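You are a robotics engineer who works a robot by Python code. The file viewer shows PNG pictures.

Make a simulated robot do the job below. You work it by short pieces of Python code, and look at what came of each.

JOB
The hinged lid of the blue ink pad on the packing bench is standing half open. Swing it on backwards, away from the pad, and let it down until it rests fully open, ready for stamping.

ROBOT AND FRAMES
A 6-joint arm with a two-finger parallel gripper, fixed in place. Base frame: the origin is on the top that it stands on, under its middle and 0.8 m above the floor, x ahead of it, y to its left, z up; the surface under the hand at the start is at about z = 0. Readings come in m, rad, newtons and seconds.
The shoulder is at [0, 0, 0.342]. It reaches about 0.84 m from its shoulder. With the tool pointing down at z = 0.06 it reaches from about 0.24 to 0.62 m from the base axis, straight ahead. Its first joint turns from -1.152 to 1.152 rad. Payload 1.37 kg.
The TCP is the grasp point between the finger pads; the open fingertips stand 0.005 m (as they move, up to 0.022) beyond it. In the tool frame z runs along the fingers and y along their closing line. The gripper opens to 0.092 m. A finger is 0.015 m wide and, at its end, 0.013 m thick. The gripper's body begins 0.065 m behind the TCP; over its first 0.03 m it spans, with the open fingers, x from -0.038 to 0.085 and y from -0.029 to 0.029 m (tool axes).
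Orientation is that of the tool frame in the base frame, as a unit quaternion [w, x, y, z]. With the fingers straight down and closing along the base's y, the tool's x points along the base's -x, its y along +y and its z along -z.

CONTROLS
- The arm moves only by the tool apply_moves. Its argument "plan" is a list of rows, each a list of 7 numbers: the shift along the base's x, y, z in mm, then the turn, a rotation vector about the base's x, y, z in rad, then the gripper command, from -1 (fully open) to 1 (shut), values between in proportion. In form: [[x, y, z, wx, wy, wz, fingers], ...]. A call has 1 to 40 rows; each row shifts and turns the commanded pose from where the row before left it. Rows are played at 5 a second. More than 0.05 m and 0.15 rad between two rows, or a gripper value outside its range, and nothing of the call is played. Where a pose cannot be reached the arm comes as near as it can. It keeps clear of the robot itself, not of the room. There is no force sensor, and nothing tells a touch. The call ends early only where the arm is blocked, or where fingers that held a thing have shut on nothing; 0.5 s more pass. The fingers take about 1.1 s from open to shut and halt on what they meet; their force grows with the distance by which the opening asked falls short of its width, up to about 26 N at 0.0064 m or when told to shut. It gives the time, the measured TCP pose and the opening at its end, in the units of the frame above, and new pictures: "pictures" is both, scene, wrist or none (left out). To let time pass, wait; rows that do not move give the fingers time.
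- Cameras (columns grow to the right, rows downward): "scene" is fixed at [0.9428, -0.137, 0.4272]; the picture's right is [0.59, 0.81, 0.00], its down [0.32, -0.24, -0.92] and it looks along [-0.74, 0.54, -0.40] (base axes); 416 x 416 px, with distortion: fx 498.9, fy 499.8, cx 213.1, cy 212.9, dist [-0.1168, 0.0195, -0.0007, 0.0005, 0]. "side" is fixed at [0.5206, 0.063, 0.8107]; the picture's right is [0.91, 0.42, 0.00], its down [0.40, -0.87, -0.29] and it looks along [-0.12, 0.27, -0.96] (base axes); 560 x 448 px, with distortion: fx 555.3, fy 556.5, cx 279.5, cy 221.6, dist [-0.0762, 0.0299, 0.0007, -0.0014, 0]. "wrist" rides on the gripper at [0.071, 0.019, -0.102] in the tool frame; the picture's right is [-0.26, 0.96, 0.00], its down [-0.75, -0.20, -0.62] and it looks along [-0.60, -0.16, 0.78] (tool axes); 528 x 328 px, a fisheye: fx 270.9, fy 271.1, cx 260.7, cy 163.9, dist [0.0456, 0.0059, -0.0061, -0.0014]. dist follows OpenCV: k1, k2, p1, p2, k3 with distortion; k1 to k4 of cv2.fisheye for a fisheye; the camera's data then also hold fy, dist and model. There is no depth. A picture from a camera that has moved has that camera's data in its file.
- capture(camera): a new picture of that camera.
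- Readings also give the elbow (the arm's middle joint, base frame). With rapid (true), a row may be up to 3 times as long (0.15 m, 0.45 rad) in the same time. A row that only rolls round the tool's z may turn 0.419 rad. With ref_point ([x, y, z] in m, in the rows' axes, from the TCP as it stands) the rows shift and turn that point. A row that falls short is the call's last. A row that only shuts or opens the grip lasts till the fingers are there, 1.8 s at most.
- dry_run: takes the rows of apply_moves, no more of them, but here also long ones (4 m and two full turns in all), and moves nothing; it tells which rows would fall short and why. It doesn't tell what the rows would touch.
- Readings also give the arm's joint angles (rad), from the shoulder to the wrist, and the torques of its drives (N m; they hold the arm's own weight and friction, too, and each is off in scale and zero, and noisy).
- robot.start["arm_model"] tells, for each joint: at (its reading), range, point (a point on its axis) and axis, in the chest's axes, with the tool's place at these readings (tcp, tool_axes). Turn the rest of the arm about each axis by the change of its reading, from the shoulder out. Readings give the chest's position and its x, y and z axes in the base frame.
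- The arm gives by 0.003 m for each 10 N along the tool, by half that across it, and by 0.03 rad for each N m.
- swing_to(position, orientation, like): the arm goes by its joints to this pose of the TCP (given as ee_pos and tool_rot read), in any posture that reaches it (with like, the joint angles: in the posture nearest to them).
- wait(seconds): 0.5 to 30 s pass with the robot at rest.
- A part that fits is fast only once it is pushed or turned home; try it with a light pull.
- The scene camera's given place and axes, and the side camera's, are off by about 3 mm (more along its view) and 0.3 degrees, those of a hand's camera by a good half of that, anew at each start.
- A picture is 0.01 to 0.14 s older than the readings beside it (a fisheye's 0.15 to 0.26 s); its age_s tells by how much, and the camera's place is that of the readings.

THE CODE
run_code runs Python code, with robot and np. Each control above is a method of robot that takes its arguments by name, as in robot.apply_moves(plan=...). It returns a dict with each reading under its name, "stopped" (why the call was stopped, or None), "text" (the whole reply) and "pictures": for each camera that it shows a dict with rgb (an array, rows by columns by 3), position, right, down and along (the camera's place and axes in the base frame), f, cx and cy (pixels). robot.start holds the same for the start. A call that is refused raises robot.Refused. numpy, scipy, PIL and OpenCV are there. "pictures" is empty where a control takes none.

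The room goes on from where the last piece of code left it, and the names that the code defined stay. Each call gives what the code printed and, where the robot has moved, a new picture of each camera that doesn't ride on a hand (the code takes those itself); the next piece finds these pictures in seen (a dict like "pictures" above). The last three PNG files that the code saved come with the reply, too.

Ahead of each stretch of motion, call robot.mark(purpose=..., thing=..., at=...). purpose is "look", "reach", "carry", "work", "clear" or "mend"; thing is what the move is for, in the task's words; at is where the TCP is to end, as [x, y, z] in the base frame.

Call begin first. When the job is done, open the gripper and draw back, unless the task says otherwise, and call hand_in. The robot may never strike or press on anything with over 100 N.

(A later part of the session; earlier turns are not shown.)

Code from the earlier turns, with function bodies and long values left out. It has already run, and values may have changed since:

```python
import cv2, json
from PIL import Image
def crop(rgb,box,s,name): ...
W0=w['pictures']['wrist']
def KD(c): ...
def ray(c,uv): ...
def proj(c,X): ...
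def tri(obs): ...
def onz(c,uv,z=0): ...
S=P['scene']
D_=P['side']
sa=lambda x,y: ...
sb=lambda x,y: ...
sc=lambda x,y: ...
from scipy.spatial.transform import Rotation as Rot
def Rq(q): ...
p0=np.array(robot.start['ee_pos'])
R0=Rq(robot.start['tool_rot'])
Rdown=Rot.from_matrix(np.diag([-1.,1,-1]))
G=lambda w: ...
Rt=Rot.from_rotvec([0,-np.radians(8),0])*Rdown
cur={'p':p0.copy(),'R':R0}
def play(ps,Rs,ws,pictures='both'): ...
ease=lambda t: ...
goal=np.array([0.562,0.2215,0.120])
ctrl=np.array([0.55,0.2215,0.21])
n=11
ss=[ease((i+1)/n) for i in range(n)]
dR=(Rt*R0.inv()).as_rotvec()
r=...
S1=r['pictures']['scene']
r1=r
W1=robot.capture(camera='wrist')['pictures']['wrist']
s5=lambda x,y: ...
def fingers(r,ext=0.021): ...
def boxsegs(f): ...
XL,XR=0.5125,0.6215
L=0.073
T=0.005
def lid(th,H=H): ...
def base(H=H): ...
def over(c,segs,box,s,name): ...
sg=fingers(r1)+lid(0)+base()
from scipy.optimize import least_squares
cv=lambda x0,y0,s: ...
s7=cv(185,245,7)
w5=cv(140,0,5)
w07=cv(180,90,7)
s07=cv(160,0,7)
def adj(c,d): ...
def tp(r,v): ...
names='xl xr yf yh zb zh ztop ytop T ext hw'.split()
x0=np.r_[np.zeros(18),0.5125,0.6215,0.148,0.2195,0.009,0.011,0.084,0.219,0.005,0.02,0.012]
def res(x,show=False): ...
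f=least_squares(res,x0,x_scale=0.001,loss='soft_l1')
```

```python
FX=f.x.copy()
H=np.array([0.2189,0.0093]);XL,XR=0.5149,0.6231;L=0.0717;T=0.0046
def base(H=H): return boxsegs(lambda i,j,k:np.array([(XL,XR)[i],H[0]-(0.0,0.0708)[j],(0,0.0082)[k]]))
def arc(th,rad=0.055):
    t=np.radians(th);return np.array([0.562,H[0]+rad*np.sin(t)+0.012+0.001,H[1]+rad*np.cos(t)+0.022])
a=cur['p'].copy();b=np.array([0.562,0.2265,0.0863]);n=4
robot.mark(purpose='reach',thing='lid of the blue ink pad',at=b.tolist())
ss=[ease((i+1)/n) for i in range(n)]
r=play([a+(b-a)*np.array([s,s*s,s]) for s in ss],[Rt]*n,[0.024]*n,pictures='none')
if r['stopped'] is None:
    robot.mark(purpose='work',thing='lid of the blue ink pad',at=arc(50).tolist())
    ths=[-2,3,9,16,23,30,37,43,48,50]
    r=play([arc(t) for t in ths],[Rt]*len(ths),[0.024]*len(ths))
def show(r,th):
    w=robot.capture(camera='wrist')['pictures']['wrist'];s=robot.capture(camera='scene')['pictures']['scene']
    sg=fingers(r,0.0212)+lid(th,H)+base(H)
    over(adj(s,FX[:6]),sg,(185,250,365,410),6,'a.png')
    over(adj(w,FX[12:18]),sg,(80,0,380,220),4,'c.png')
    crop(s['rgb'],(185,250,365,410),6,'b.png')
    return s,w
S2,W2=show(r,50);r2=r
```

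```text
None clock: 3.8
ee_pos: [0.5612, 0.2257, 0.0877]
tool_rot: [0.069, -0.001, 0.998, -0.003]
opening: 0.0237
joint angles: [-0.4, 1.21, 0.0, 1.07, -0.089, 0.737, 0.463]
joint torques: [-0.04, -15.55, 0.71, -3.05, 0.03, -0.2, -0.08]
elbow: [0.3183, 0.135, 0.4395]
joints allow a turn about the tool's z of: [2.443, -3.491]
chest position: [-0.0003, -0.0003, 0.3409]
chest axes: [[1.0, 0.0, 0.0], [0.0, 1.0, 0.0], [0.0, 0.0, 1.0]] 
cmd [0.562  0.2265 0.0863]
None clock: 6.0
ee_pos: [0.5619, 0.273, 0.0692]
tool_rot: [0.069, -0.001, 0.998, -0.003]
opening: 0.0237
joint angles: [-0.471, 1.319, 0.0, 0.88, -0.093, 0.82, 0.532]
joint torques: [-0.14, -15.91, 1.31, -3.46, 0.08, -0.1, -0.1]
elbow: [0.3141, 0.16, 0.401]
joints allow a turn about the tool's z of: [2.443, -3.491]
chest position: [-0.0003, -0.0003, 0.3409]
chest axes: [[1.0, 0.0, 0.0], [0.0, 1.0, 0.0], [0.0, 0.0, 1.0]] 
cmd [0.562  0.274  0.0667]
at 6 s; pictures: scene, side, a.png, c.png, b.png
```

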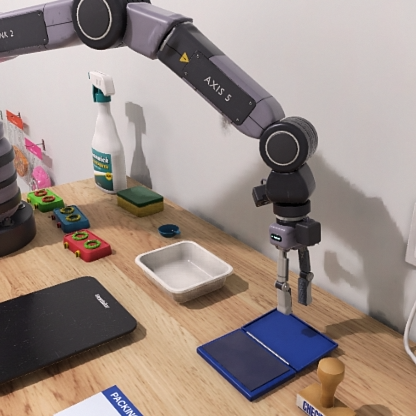

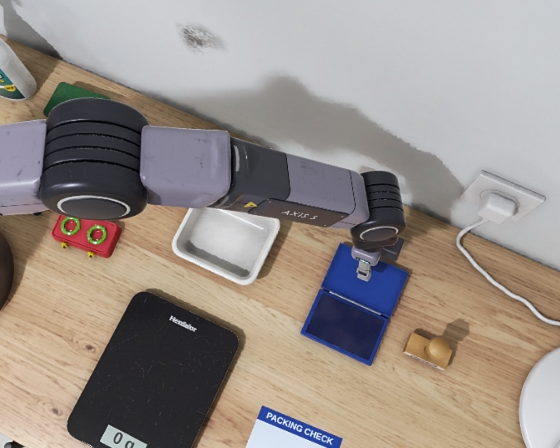

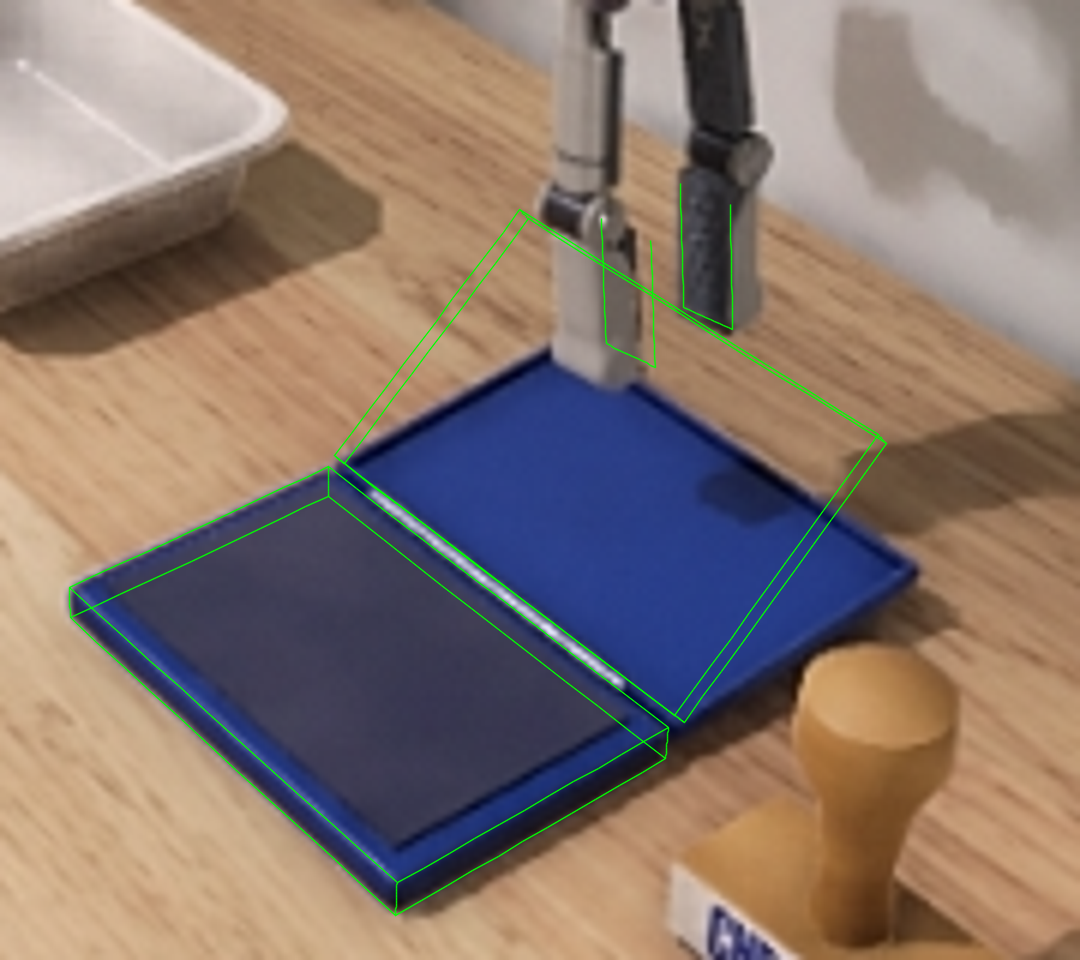

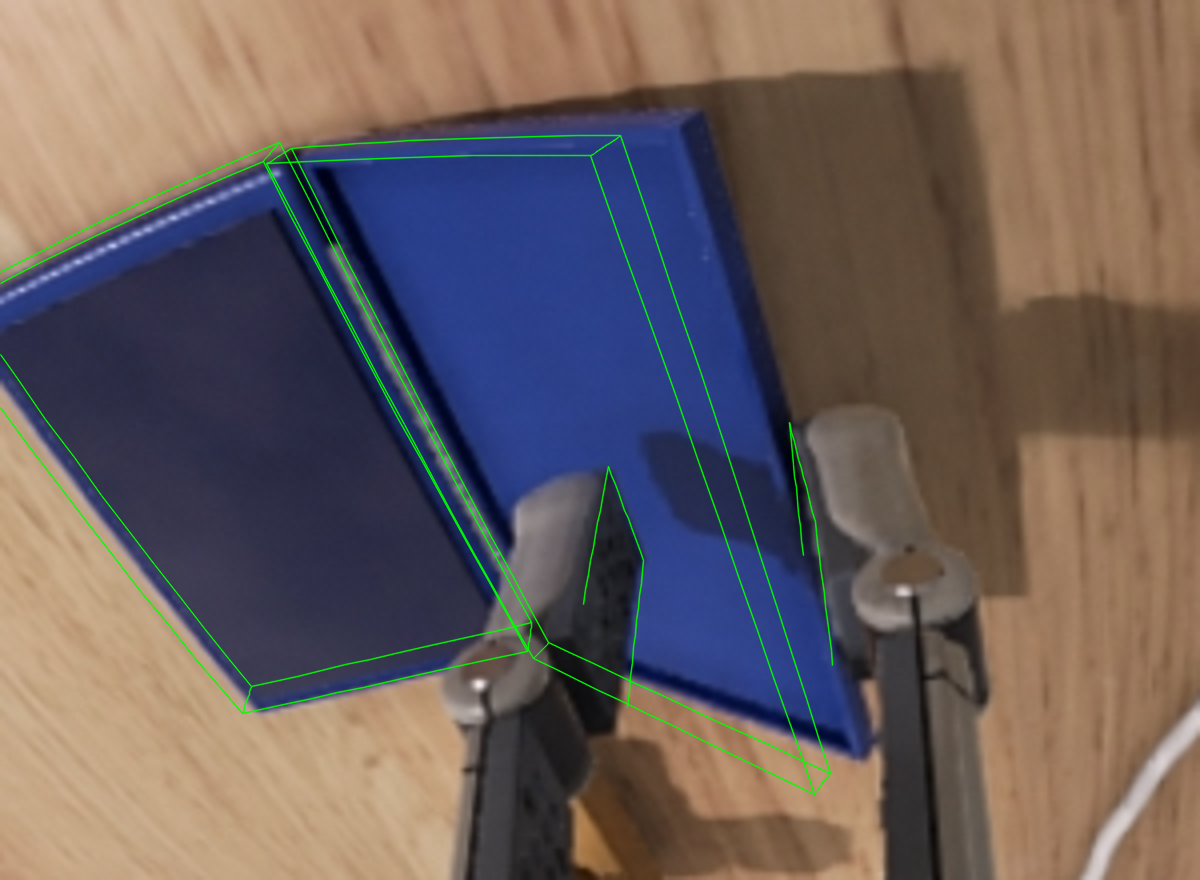

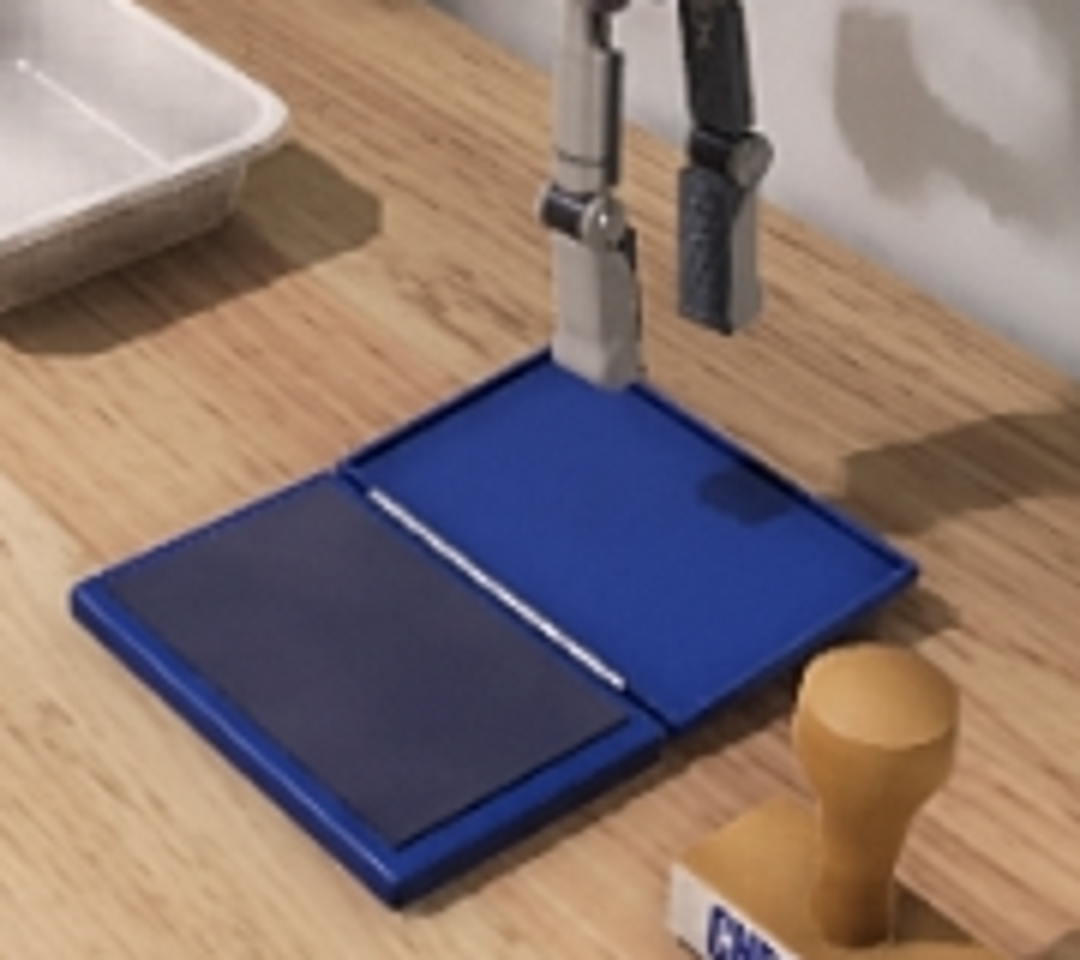

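```python
s6=cv(185,250,6);w4=cv(80,0,4)
Sa=adj(S2,FX[:6]);Wa=adj(W2,FX[12:18])
X,e=tri([(Sa,s6(917,566)),(Wa,w4(864,760))]);print(X,e,90+np.degrees(np.arctan2(X[1]-H[0],X[2]-H[1])),np.hypot(X[1]-H[0],X[2]-H[1]))
for th in (70,75,78,80,82,85,90,94):
    t=np.radians(th);y,z=H+L*np.array([np.sin(t),np.cos(t)])
    print(th,proj(Sa,np.array([XR,y,z]))[0]-s6(917,566),proj(Wa,np.array([XR,y,z]))[0]-w4(864,760),proj(Wa,np.array([XL,y,z]))[0]-w4(682,124))
import time
time.sleep(2)
S3,W3=show(r2,78)
print(robot.capture(camera='side')['text'])
print(np.abs(S3['rgb'].astype(int)-S2['rgb'])[300:380,240:345].mean(),np.abs(S3['rgb'].astype(int)-S2['rgb'])[300:380,0:100].mean())
```

```text
[0.6397 0.2773 0.0337] [array([ 3.8, -2. ]), array([-6.1, -3.4])] 157.31911498458646 0.06325385896849615
70 [ -1.5582 -11.4884] [  2.2815 -19.8195] [  6.7096 -15.4723]
75 [-1.0555 -8.2165] [  3.848  -26.5382] [ 10.3658 -19.8081]
78 [-0.8966 -6.1511] [  4.3968 -30.442 ] [ 11.916  -22.1428]
80 [-0.8497 -4.7349] [  4.6051 -32.9843] [ 12.6972 -23.5926]
82 [-0.8499 -3.2894] [  4.6907 -35.4751] [ 13.2858 -24.9595]
85 [-0.9376 -1.0697] [  4.5957 -39.1087] [ 13.8243 -26.8592]
90 [-1.3143  2.753 ] [  3.8682 -44.8727] [ 13.8674 -29.6406]
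94 [-1.8195  5.9069] [  2.8042 -49.2047] [ 13.1993 -31.5377]
taken
0.7980952380952381 0.8044166666666667
at 6 s; pictures: a.png, c.png, b.png
```

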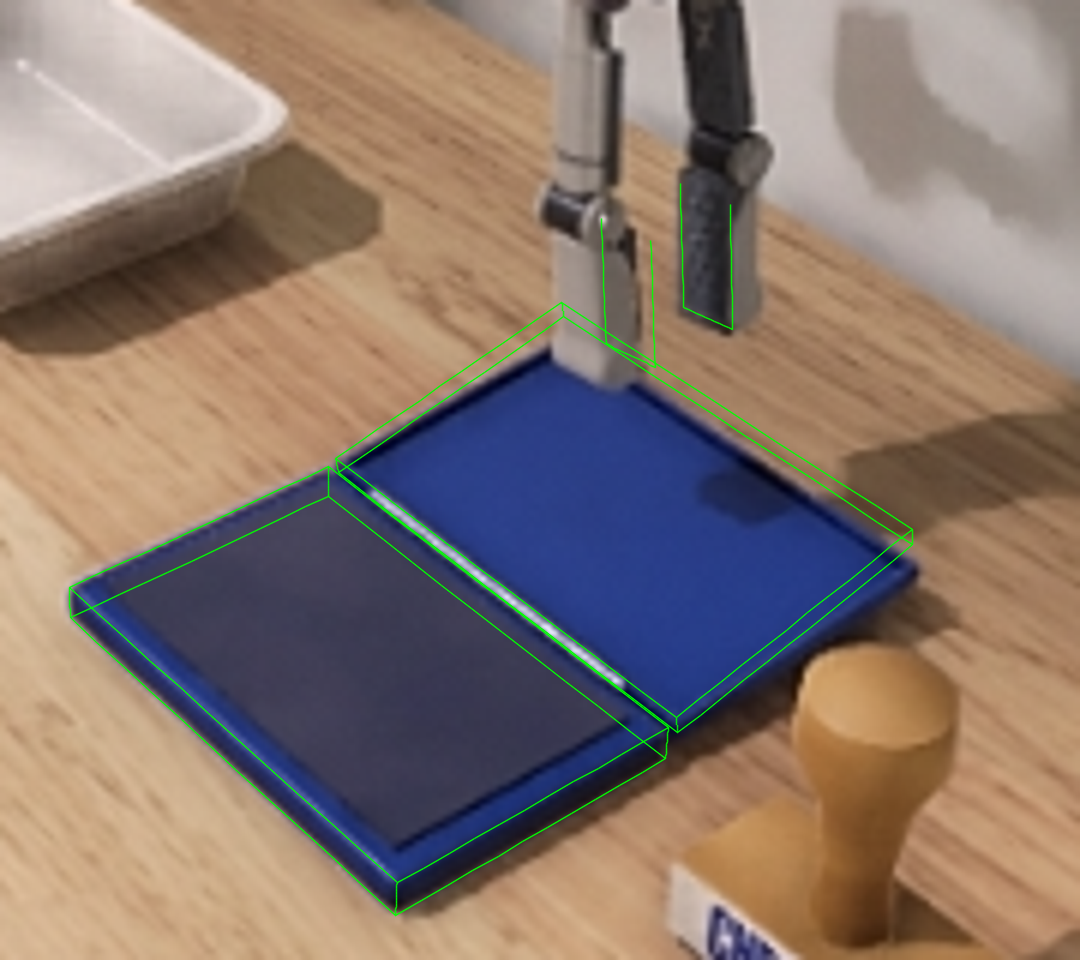

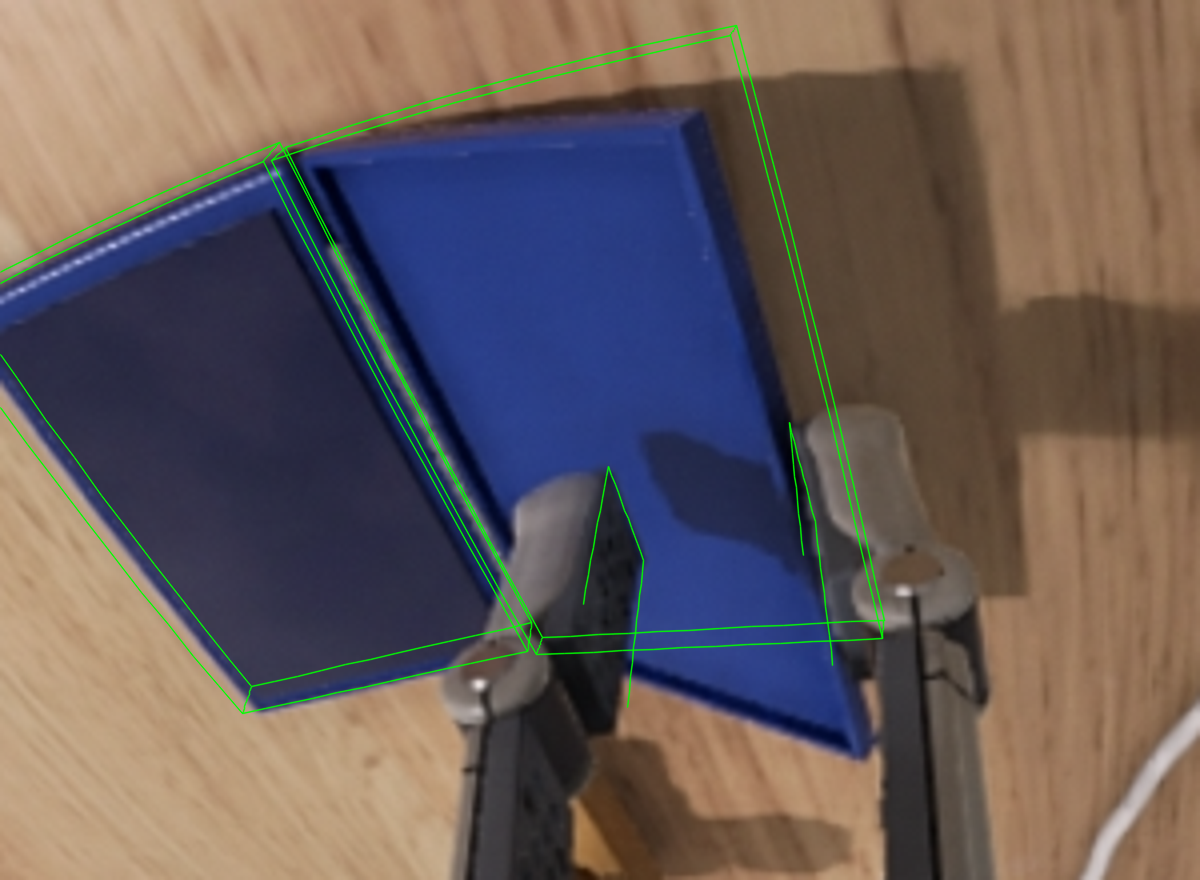

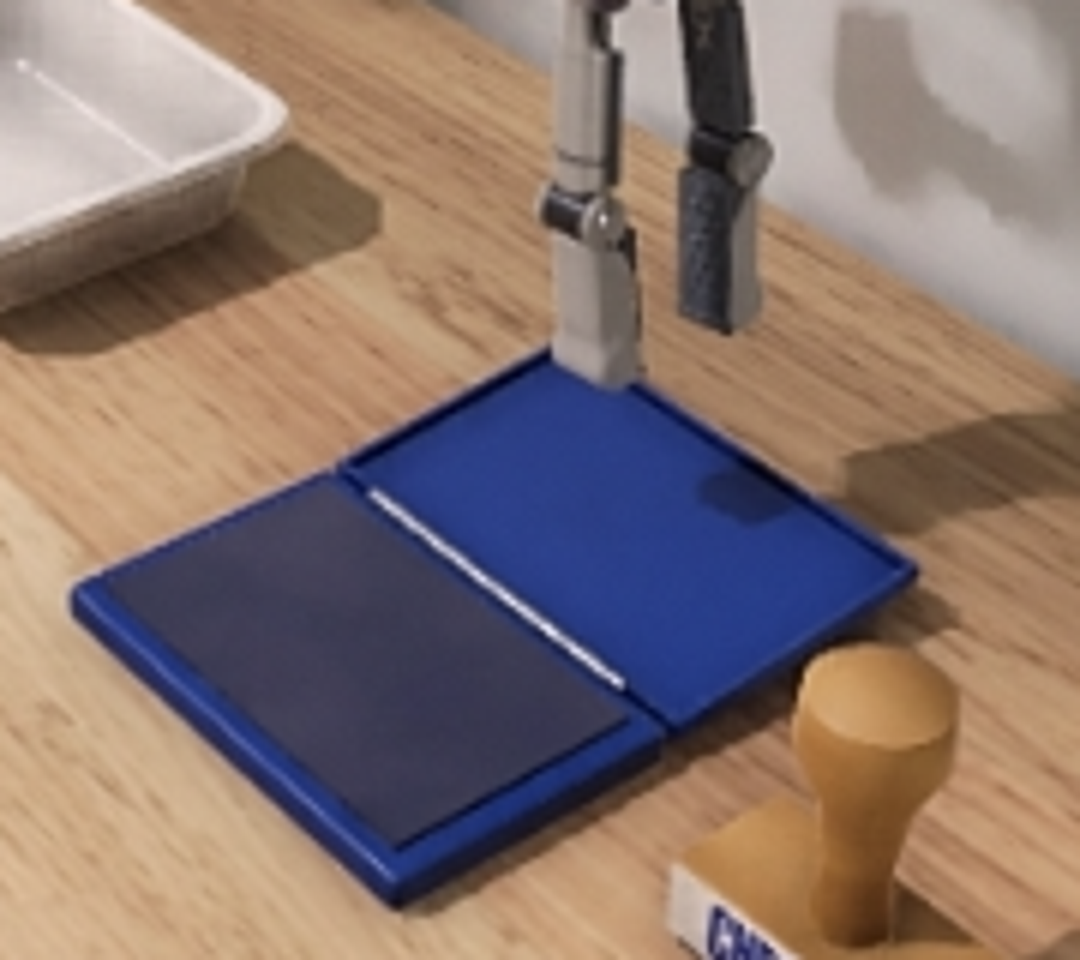

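```python
r=robot.wait(seconds=0.5);print(r['text'])
S4,W4=show(r,90)
```

```text
clock: 6.5
ee_pos: [0.562, 0.273, 0.0694]
tool_rot: [0.069, -0.001, 0.998, -0.002]
opening: 0.0237
joint angles: [-0.471, 1.319, 0.0, 0.88, -0.093, 0.82, 0.531]
joint torques: [0.28, -15.85, 0.95, -3.09, 0.11, -0.14, -0.16]
elbow: [0.3159, 0.1582, 0.4045]
chest position: [-0.0003, -0.0003, 0.3409]
chest axes: [[1.0, 0.0, 0.0], [0.0, 1.0, 0.0], [0.0, 0.0, 1.0]]
at 7 s; pictures: scene, side, a.png, c.png, b.png
```

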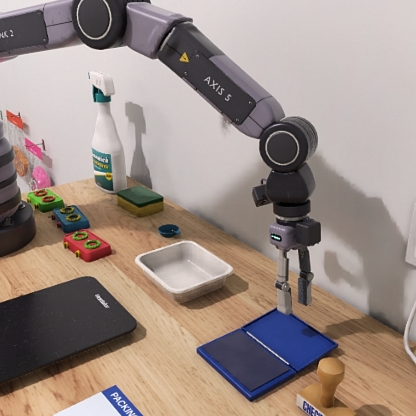

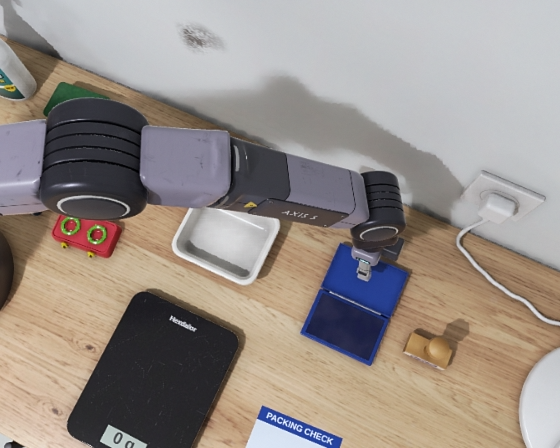

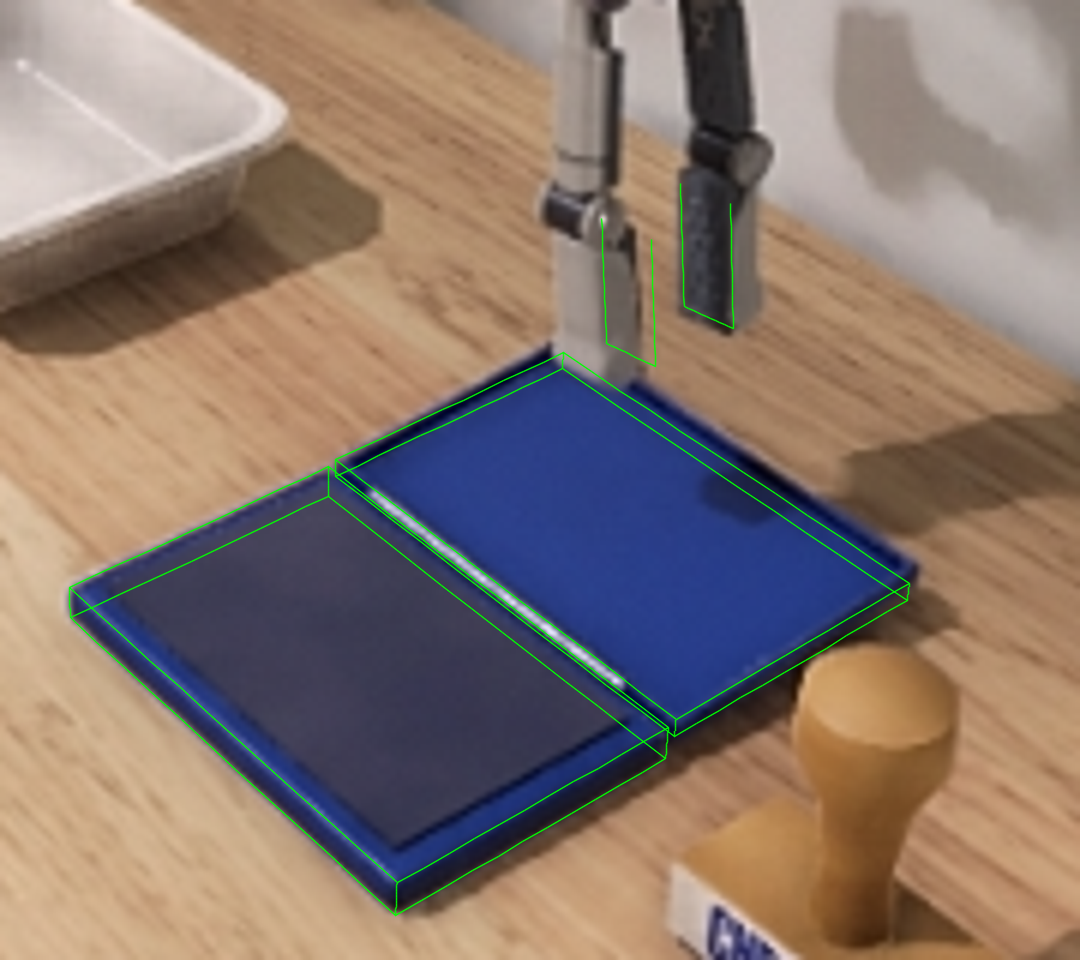

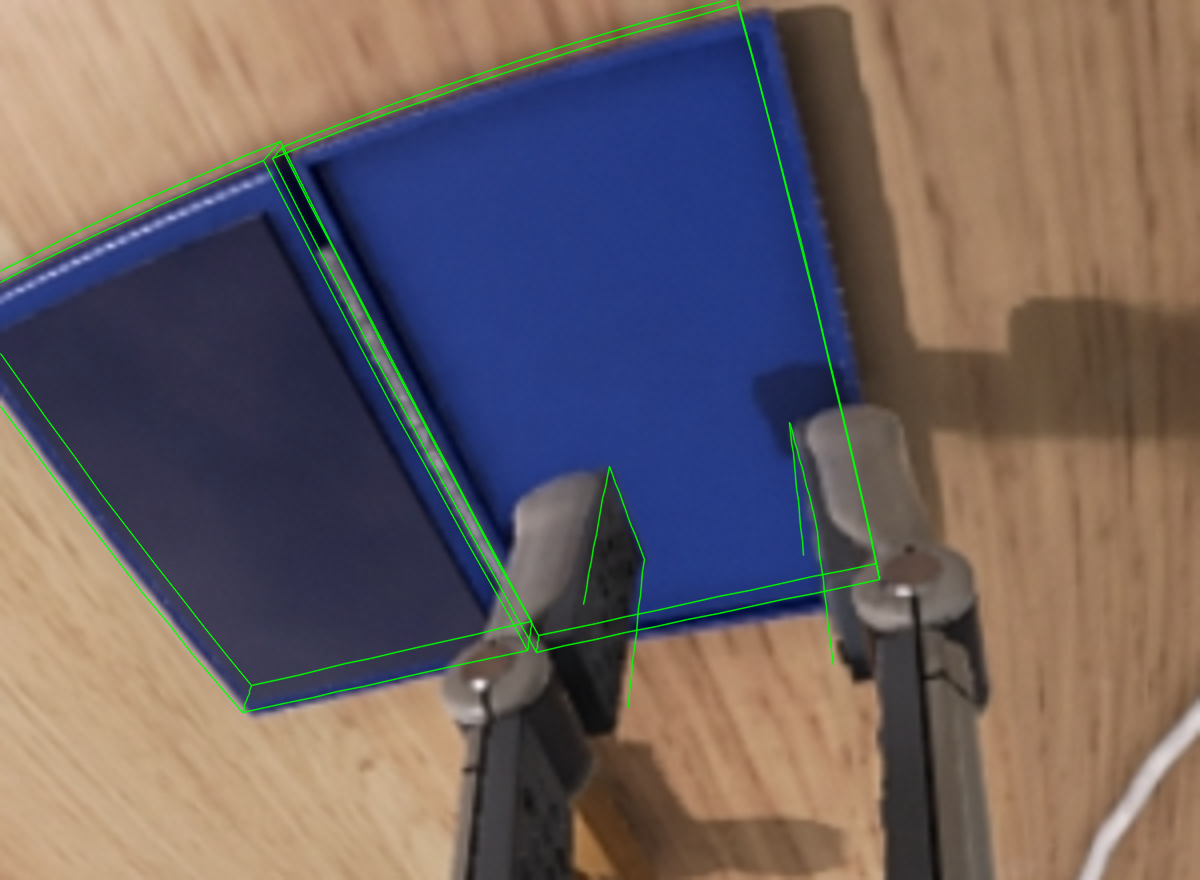

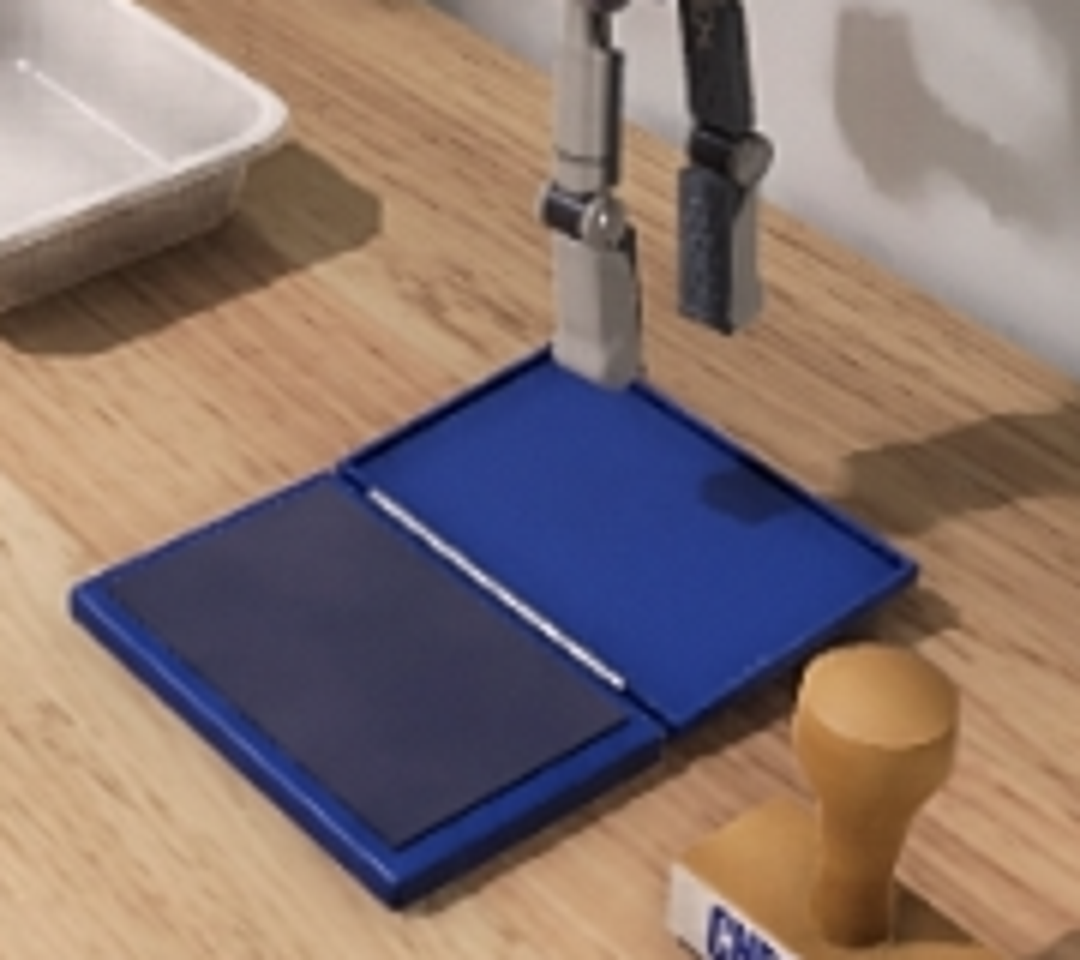

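```python
a=cur['p'].copy();b=np.array([0.535,0.255,0.19]);n=7
robot.mark(purpose='clear',thing='lid of the blue ink pad',at=b.tolist())
ss=[ease((i+1)/n) for i in range(n)]
r=play([a+(b-a)*np.array([s*s,s*s,s]) for s in ss],[Rt]*n,[0.024+0.068*min(1,(i+1)/5) for i in range(n)])
S5,W5=show(r,85)
D5=robot.capture(camera='side')['pictures']['side']
crop(W5['rgb'],(170,30,370,210),5,'c.png')
```

```text
None clock: 8.3
ee_pos: [0.5347, 0.2527, 0.192]
tool_rot: [0.072, 0.0, 0.997, 0.0]
opening: 0.0918
joint angles: [-0.464, 0.986, 0.0, 1.173, -0.089, 0.857, 0.518]
joint torques: [-0.04, -14.21, 1.2, -3.61, 0.13, -0.02, -0.15]
elbow: [0.2789, 0.1426, 0.5145]
joints allow a turn about the tool's z of: [2.443, -3.491]
chest position: [-0.0003, -0.0003, 0.3409]
chest axes: [[1.0, 0.0, 0.0], [0.0, 1.0, 0.0], [0.0, 0.0, 1.0]] 
cmd [0.535 0.255 0.19 ]
at 8 s; pictures: scene, side, a.png, b.png, c.png
```

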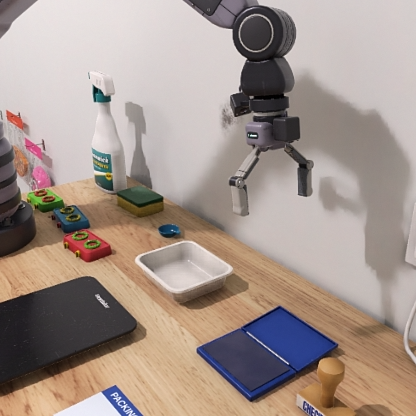

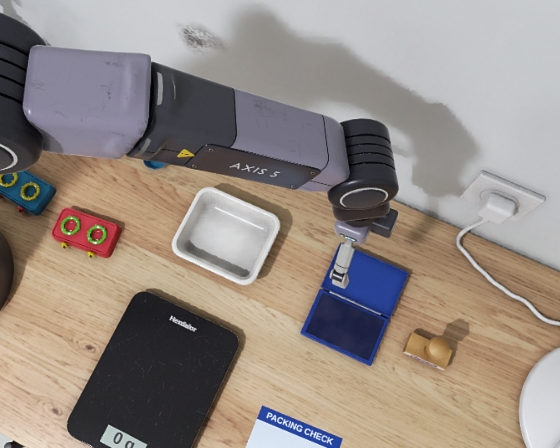

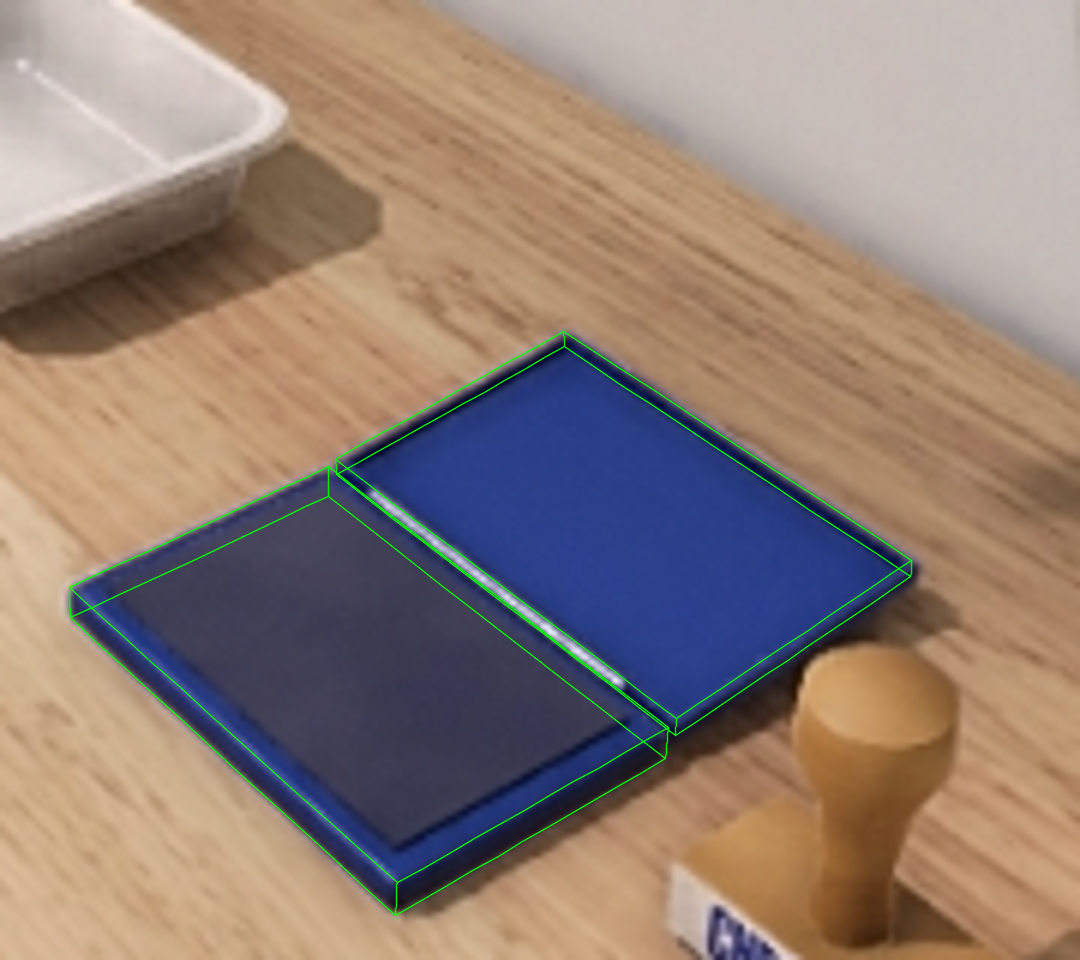

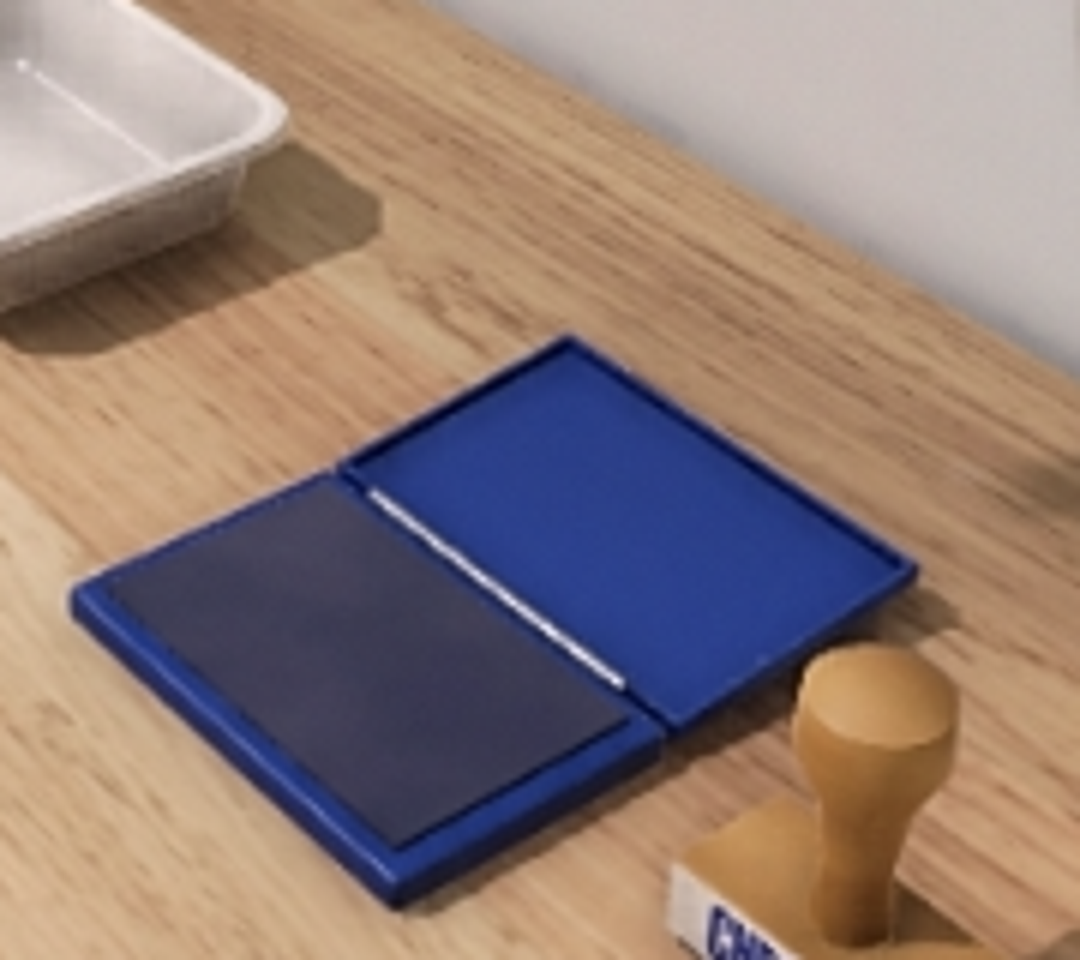

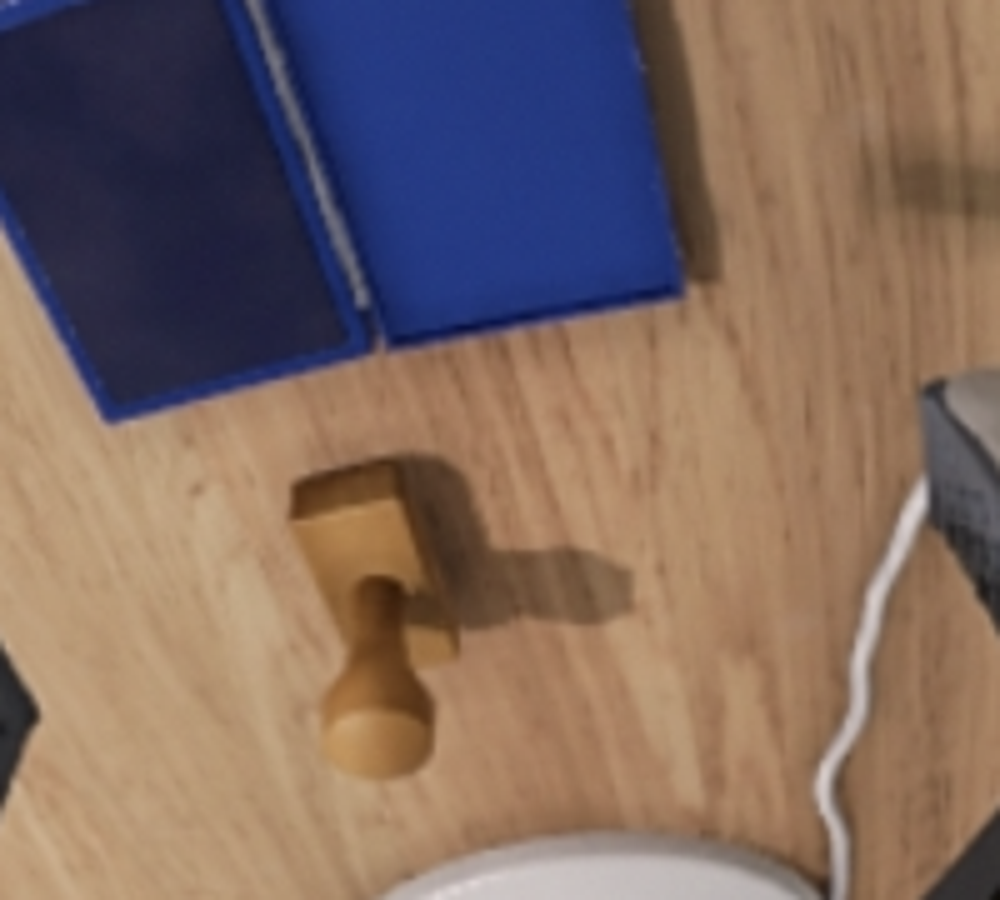

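Request:
hand_in()

```text
Handed in.
```

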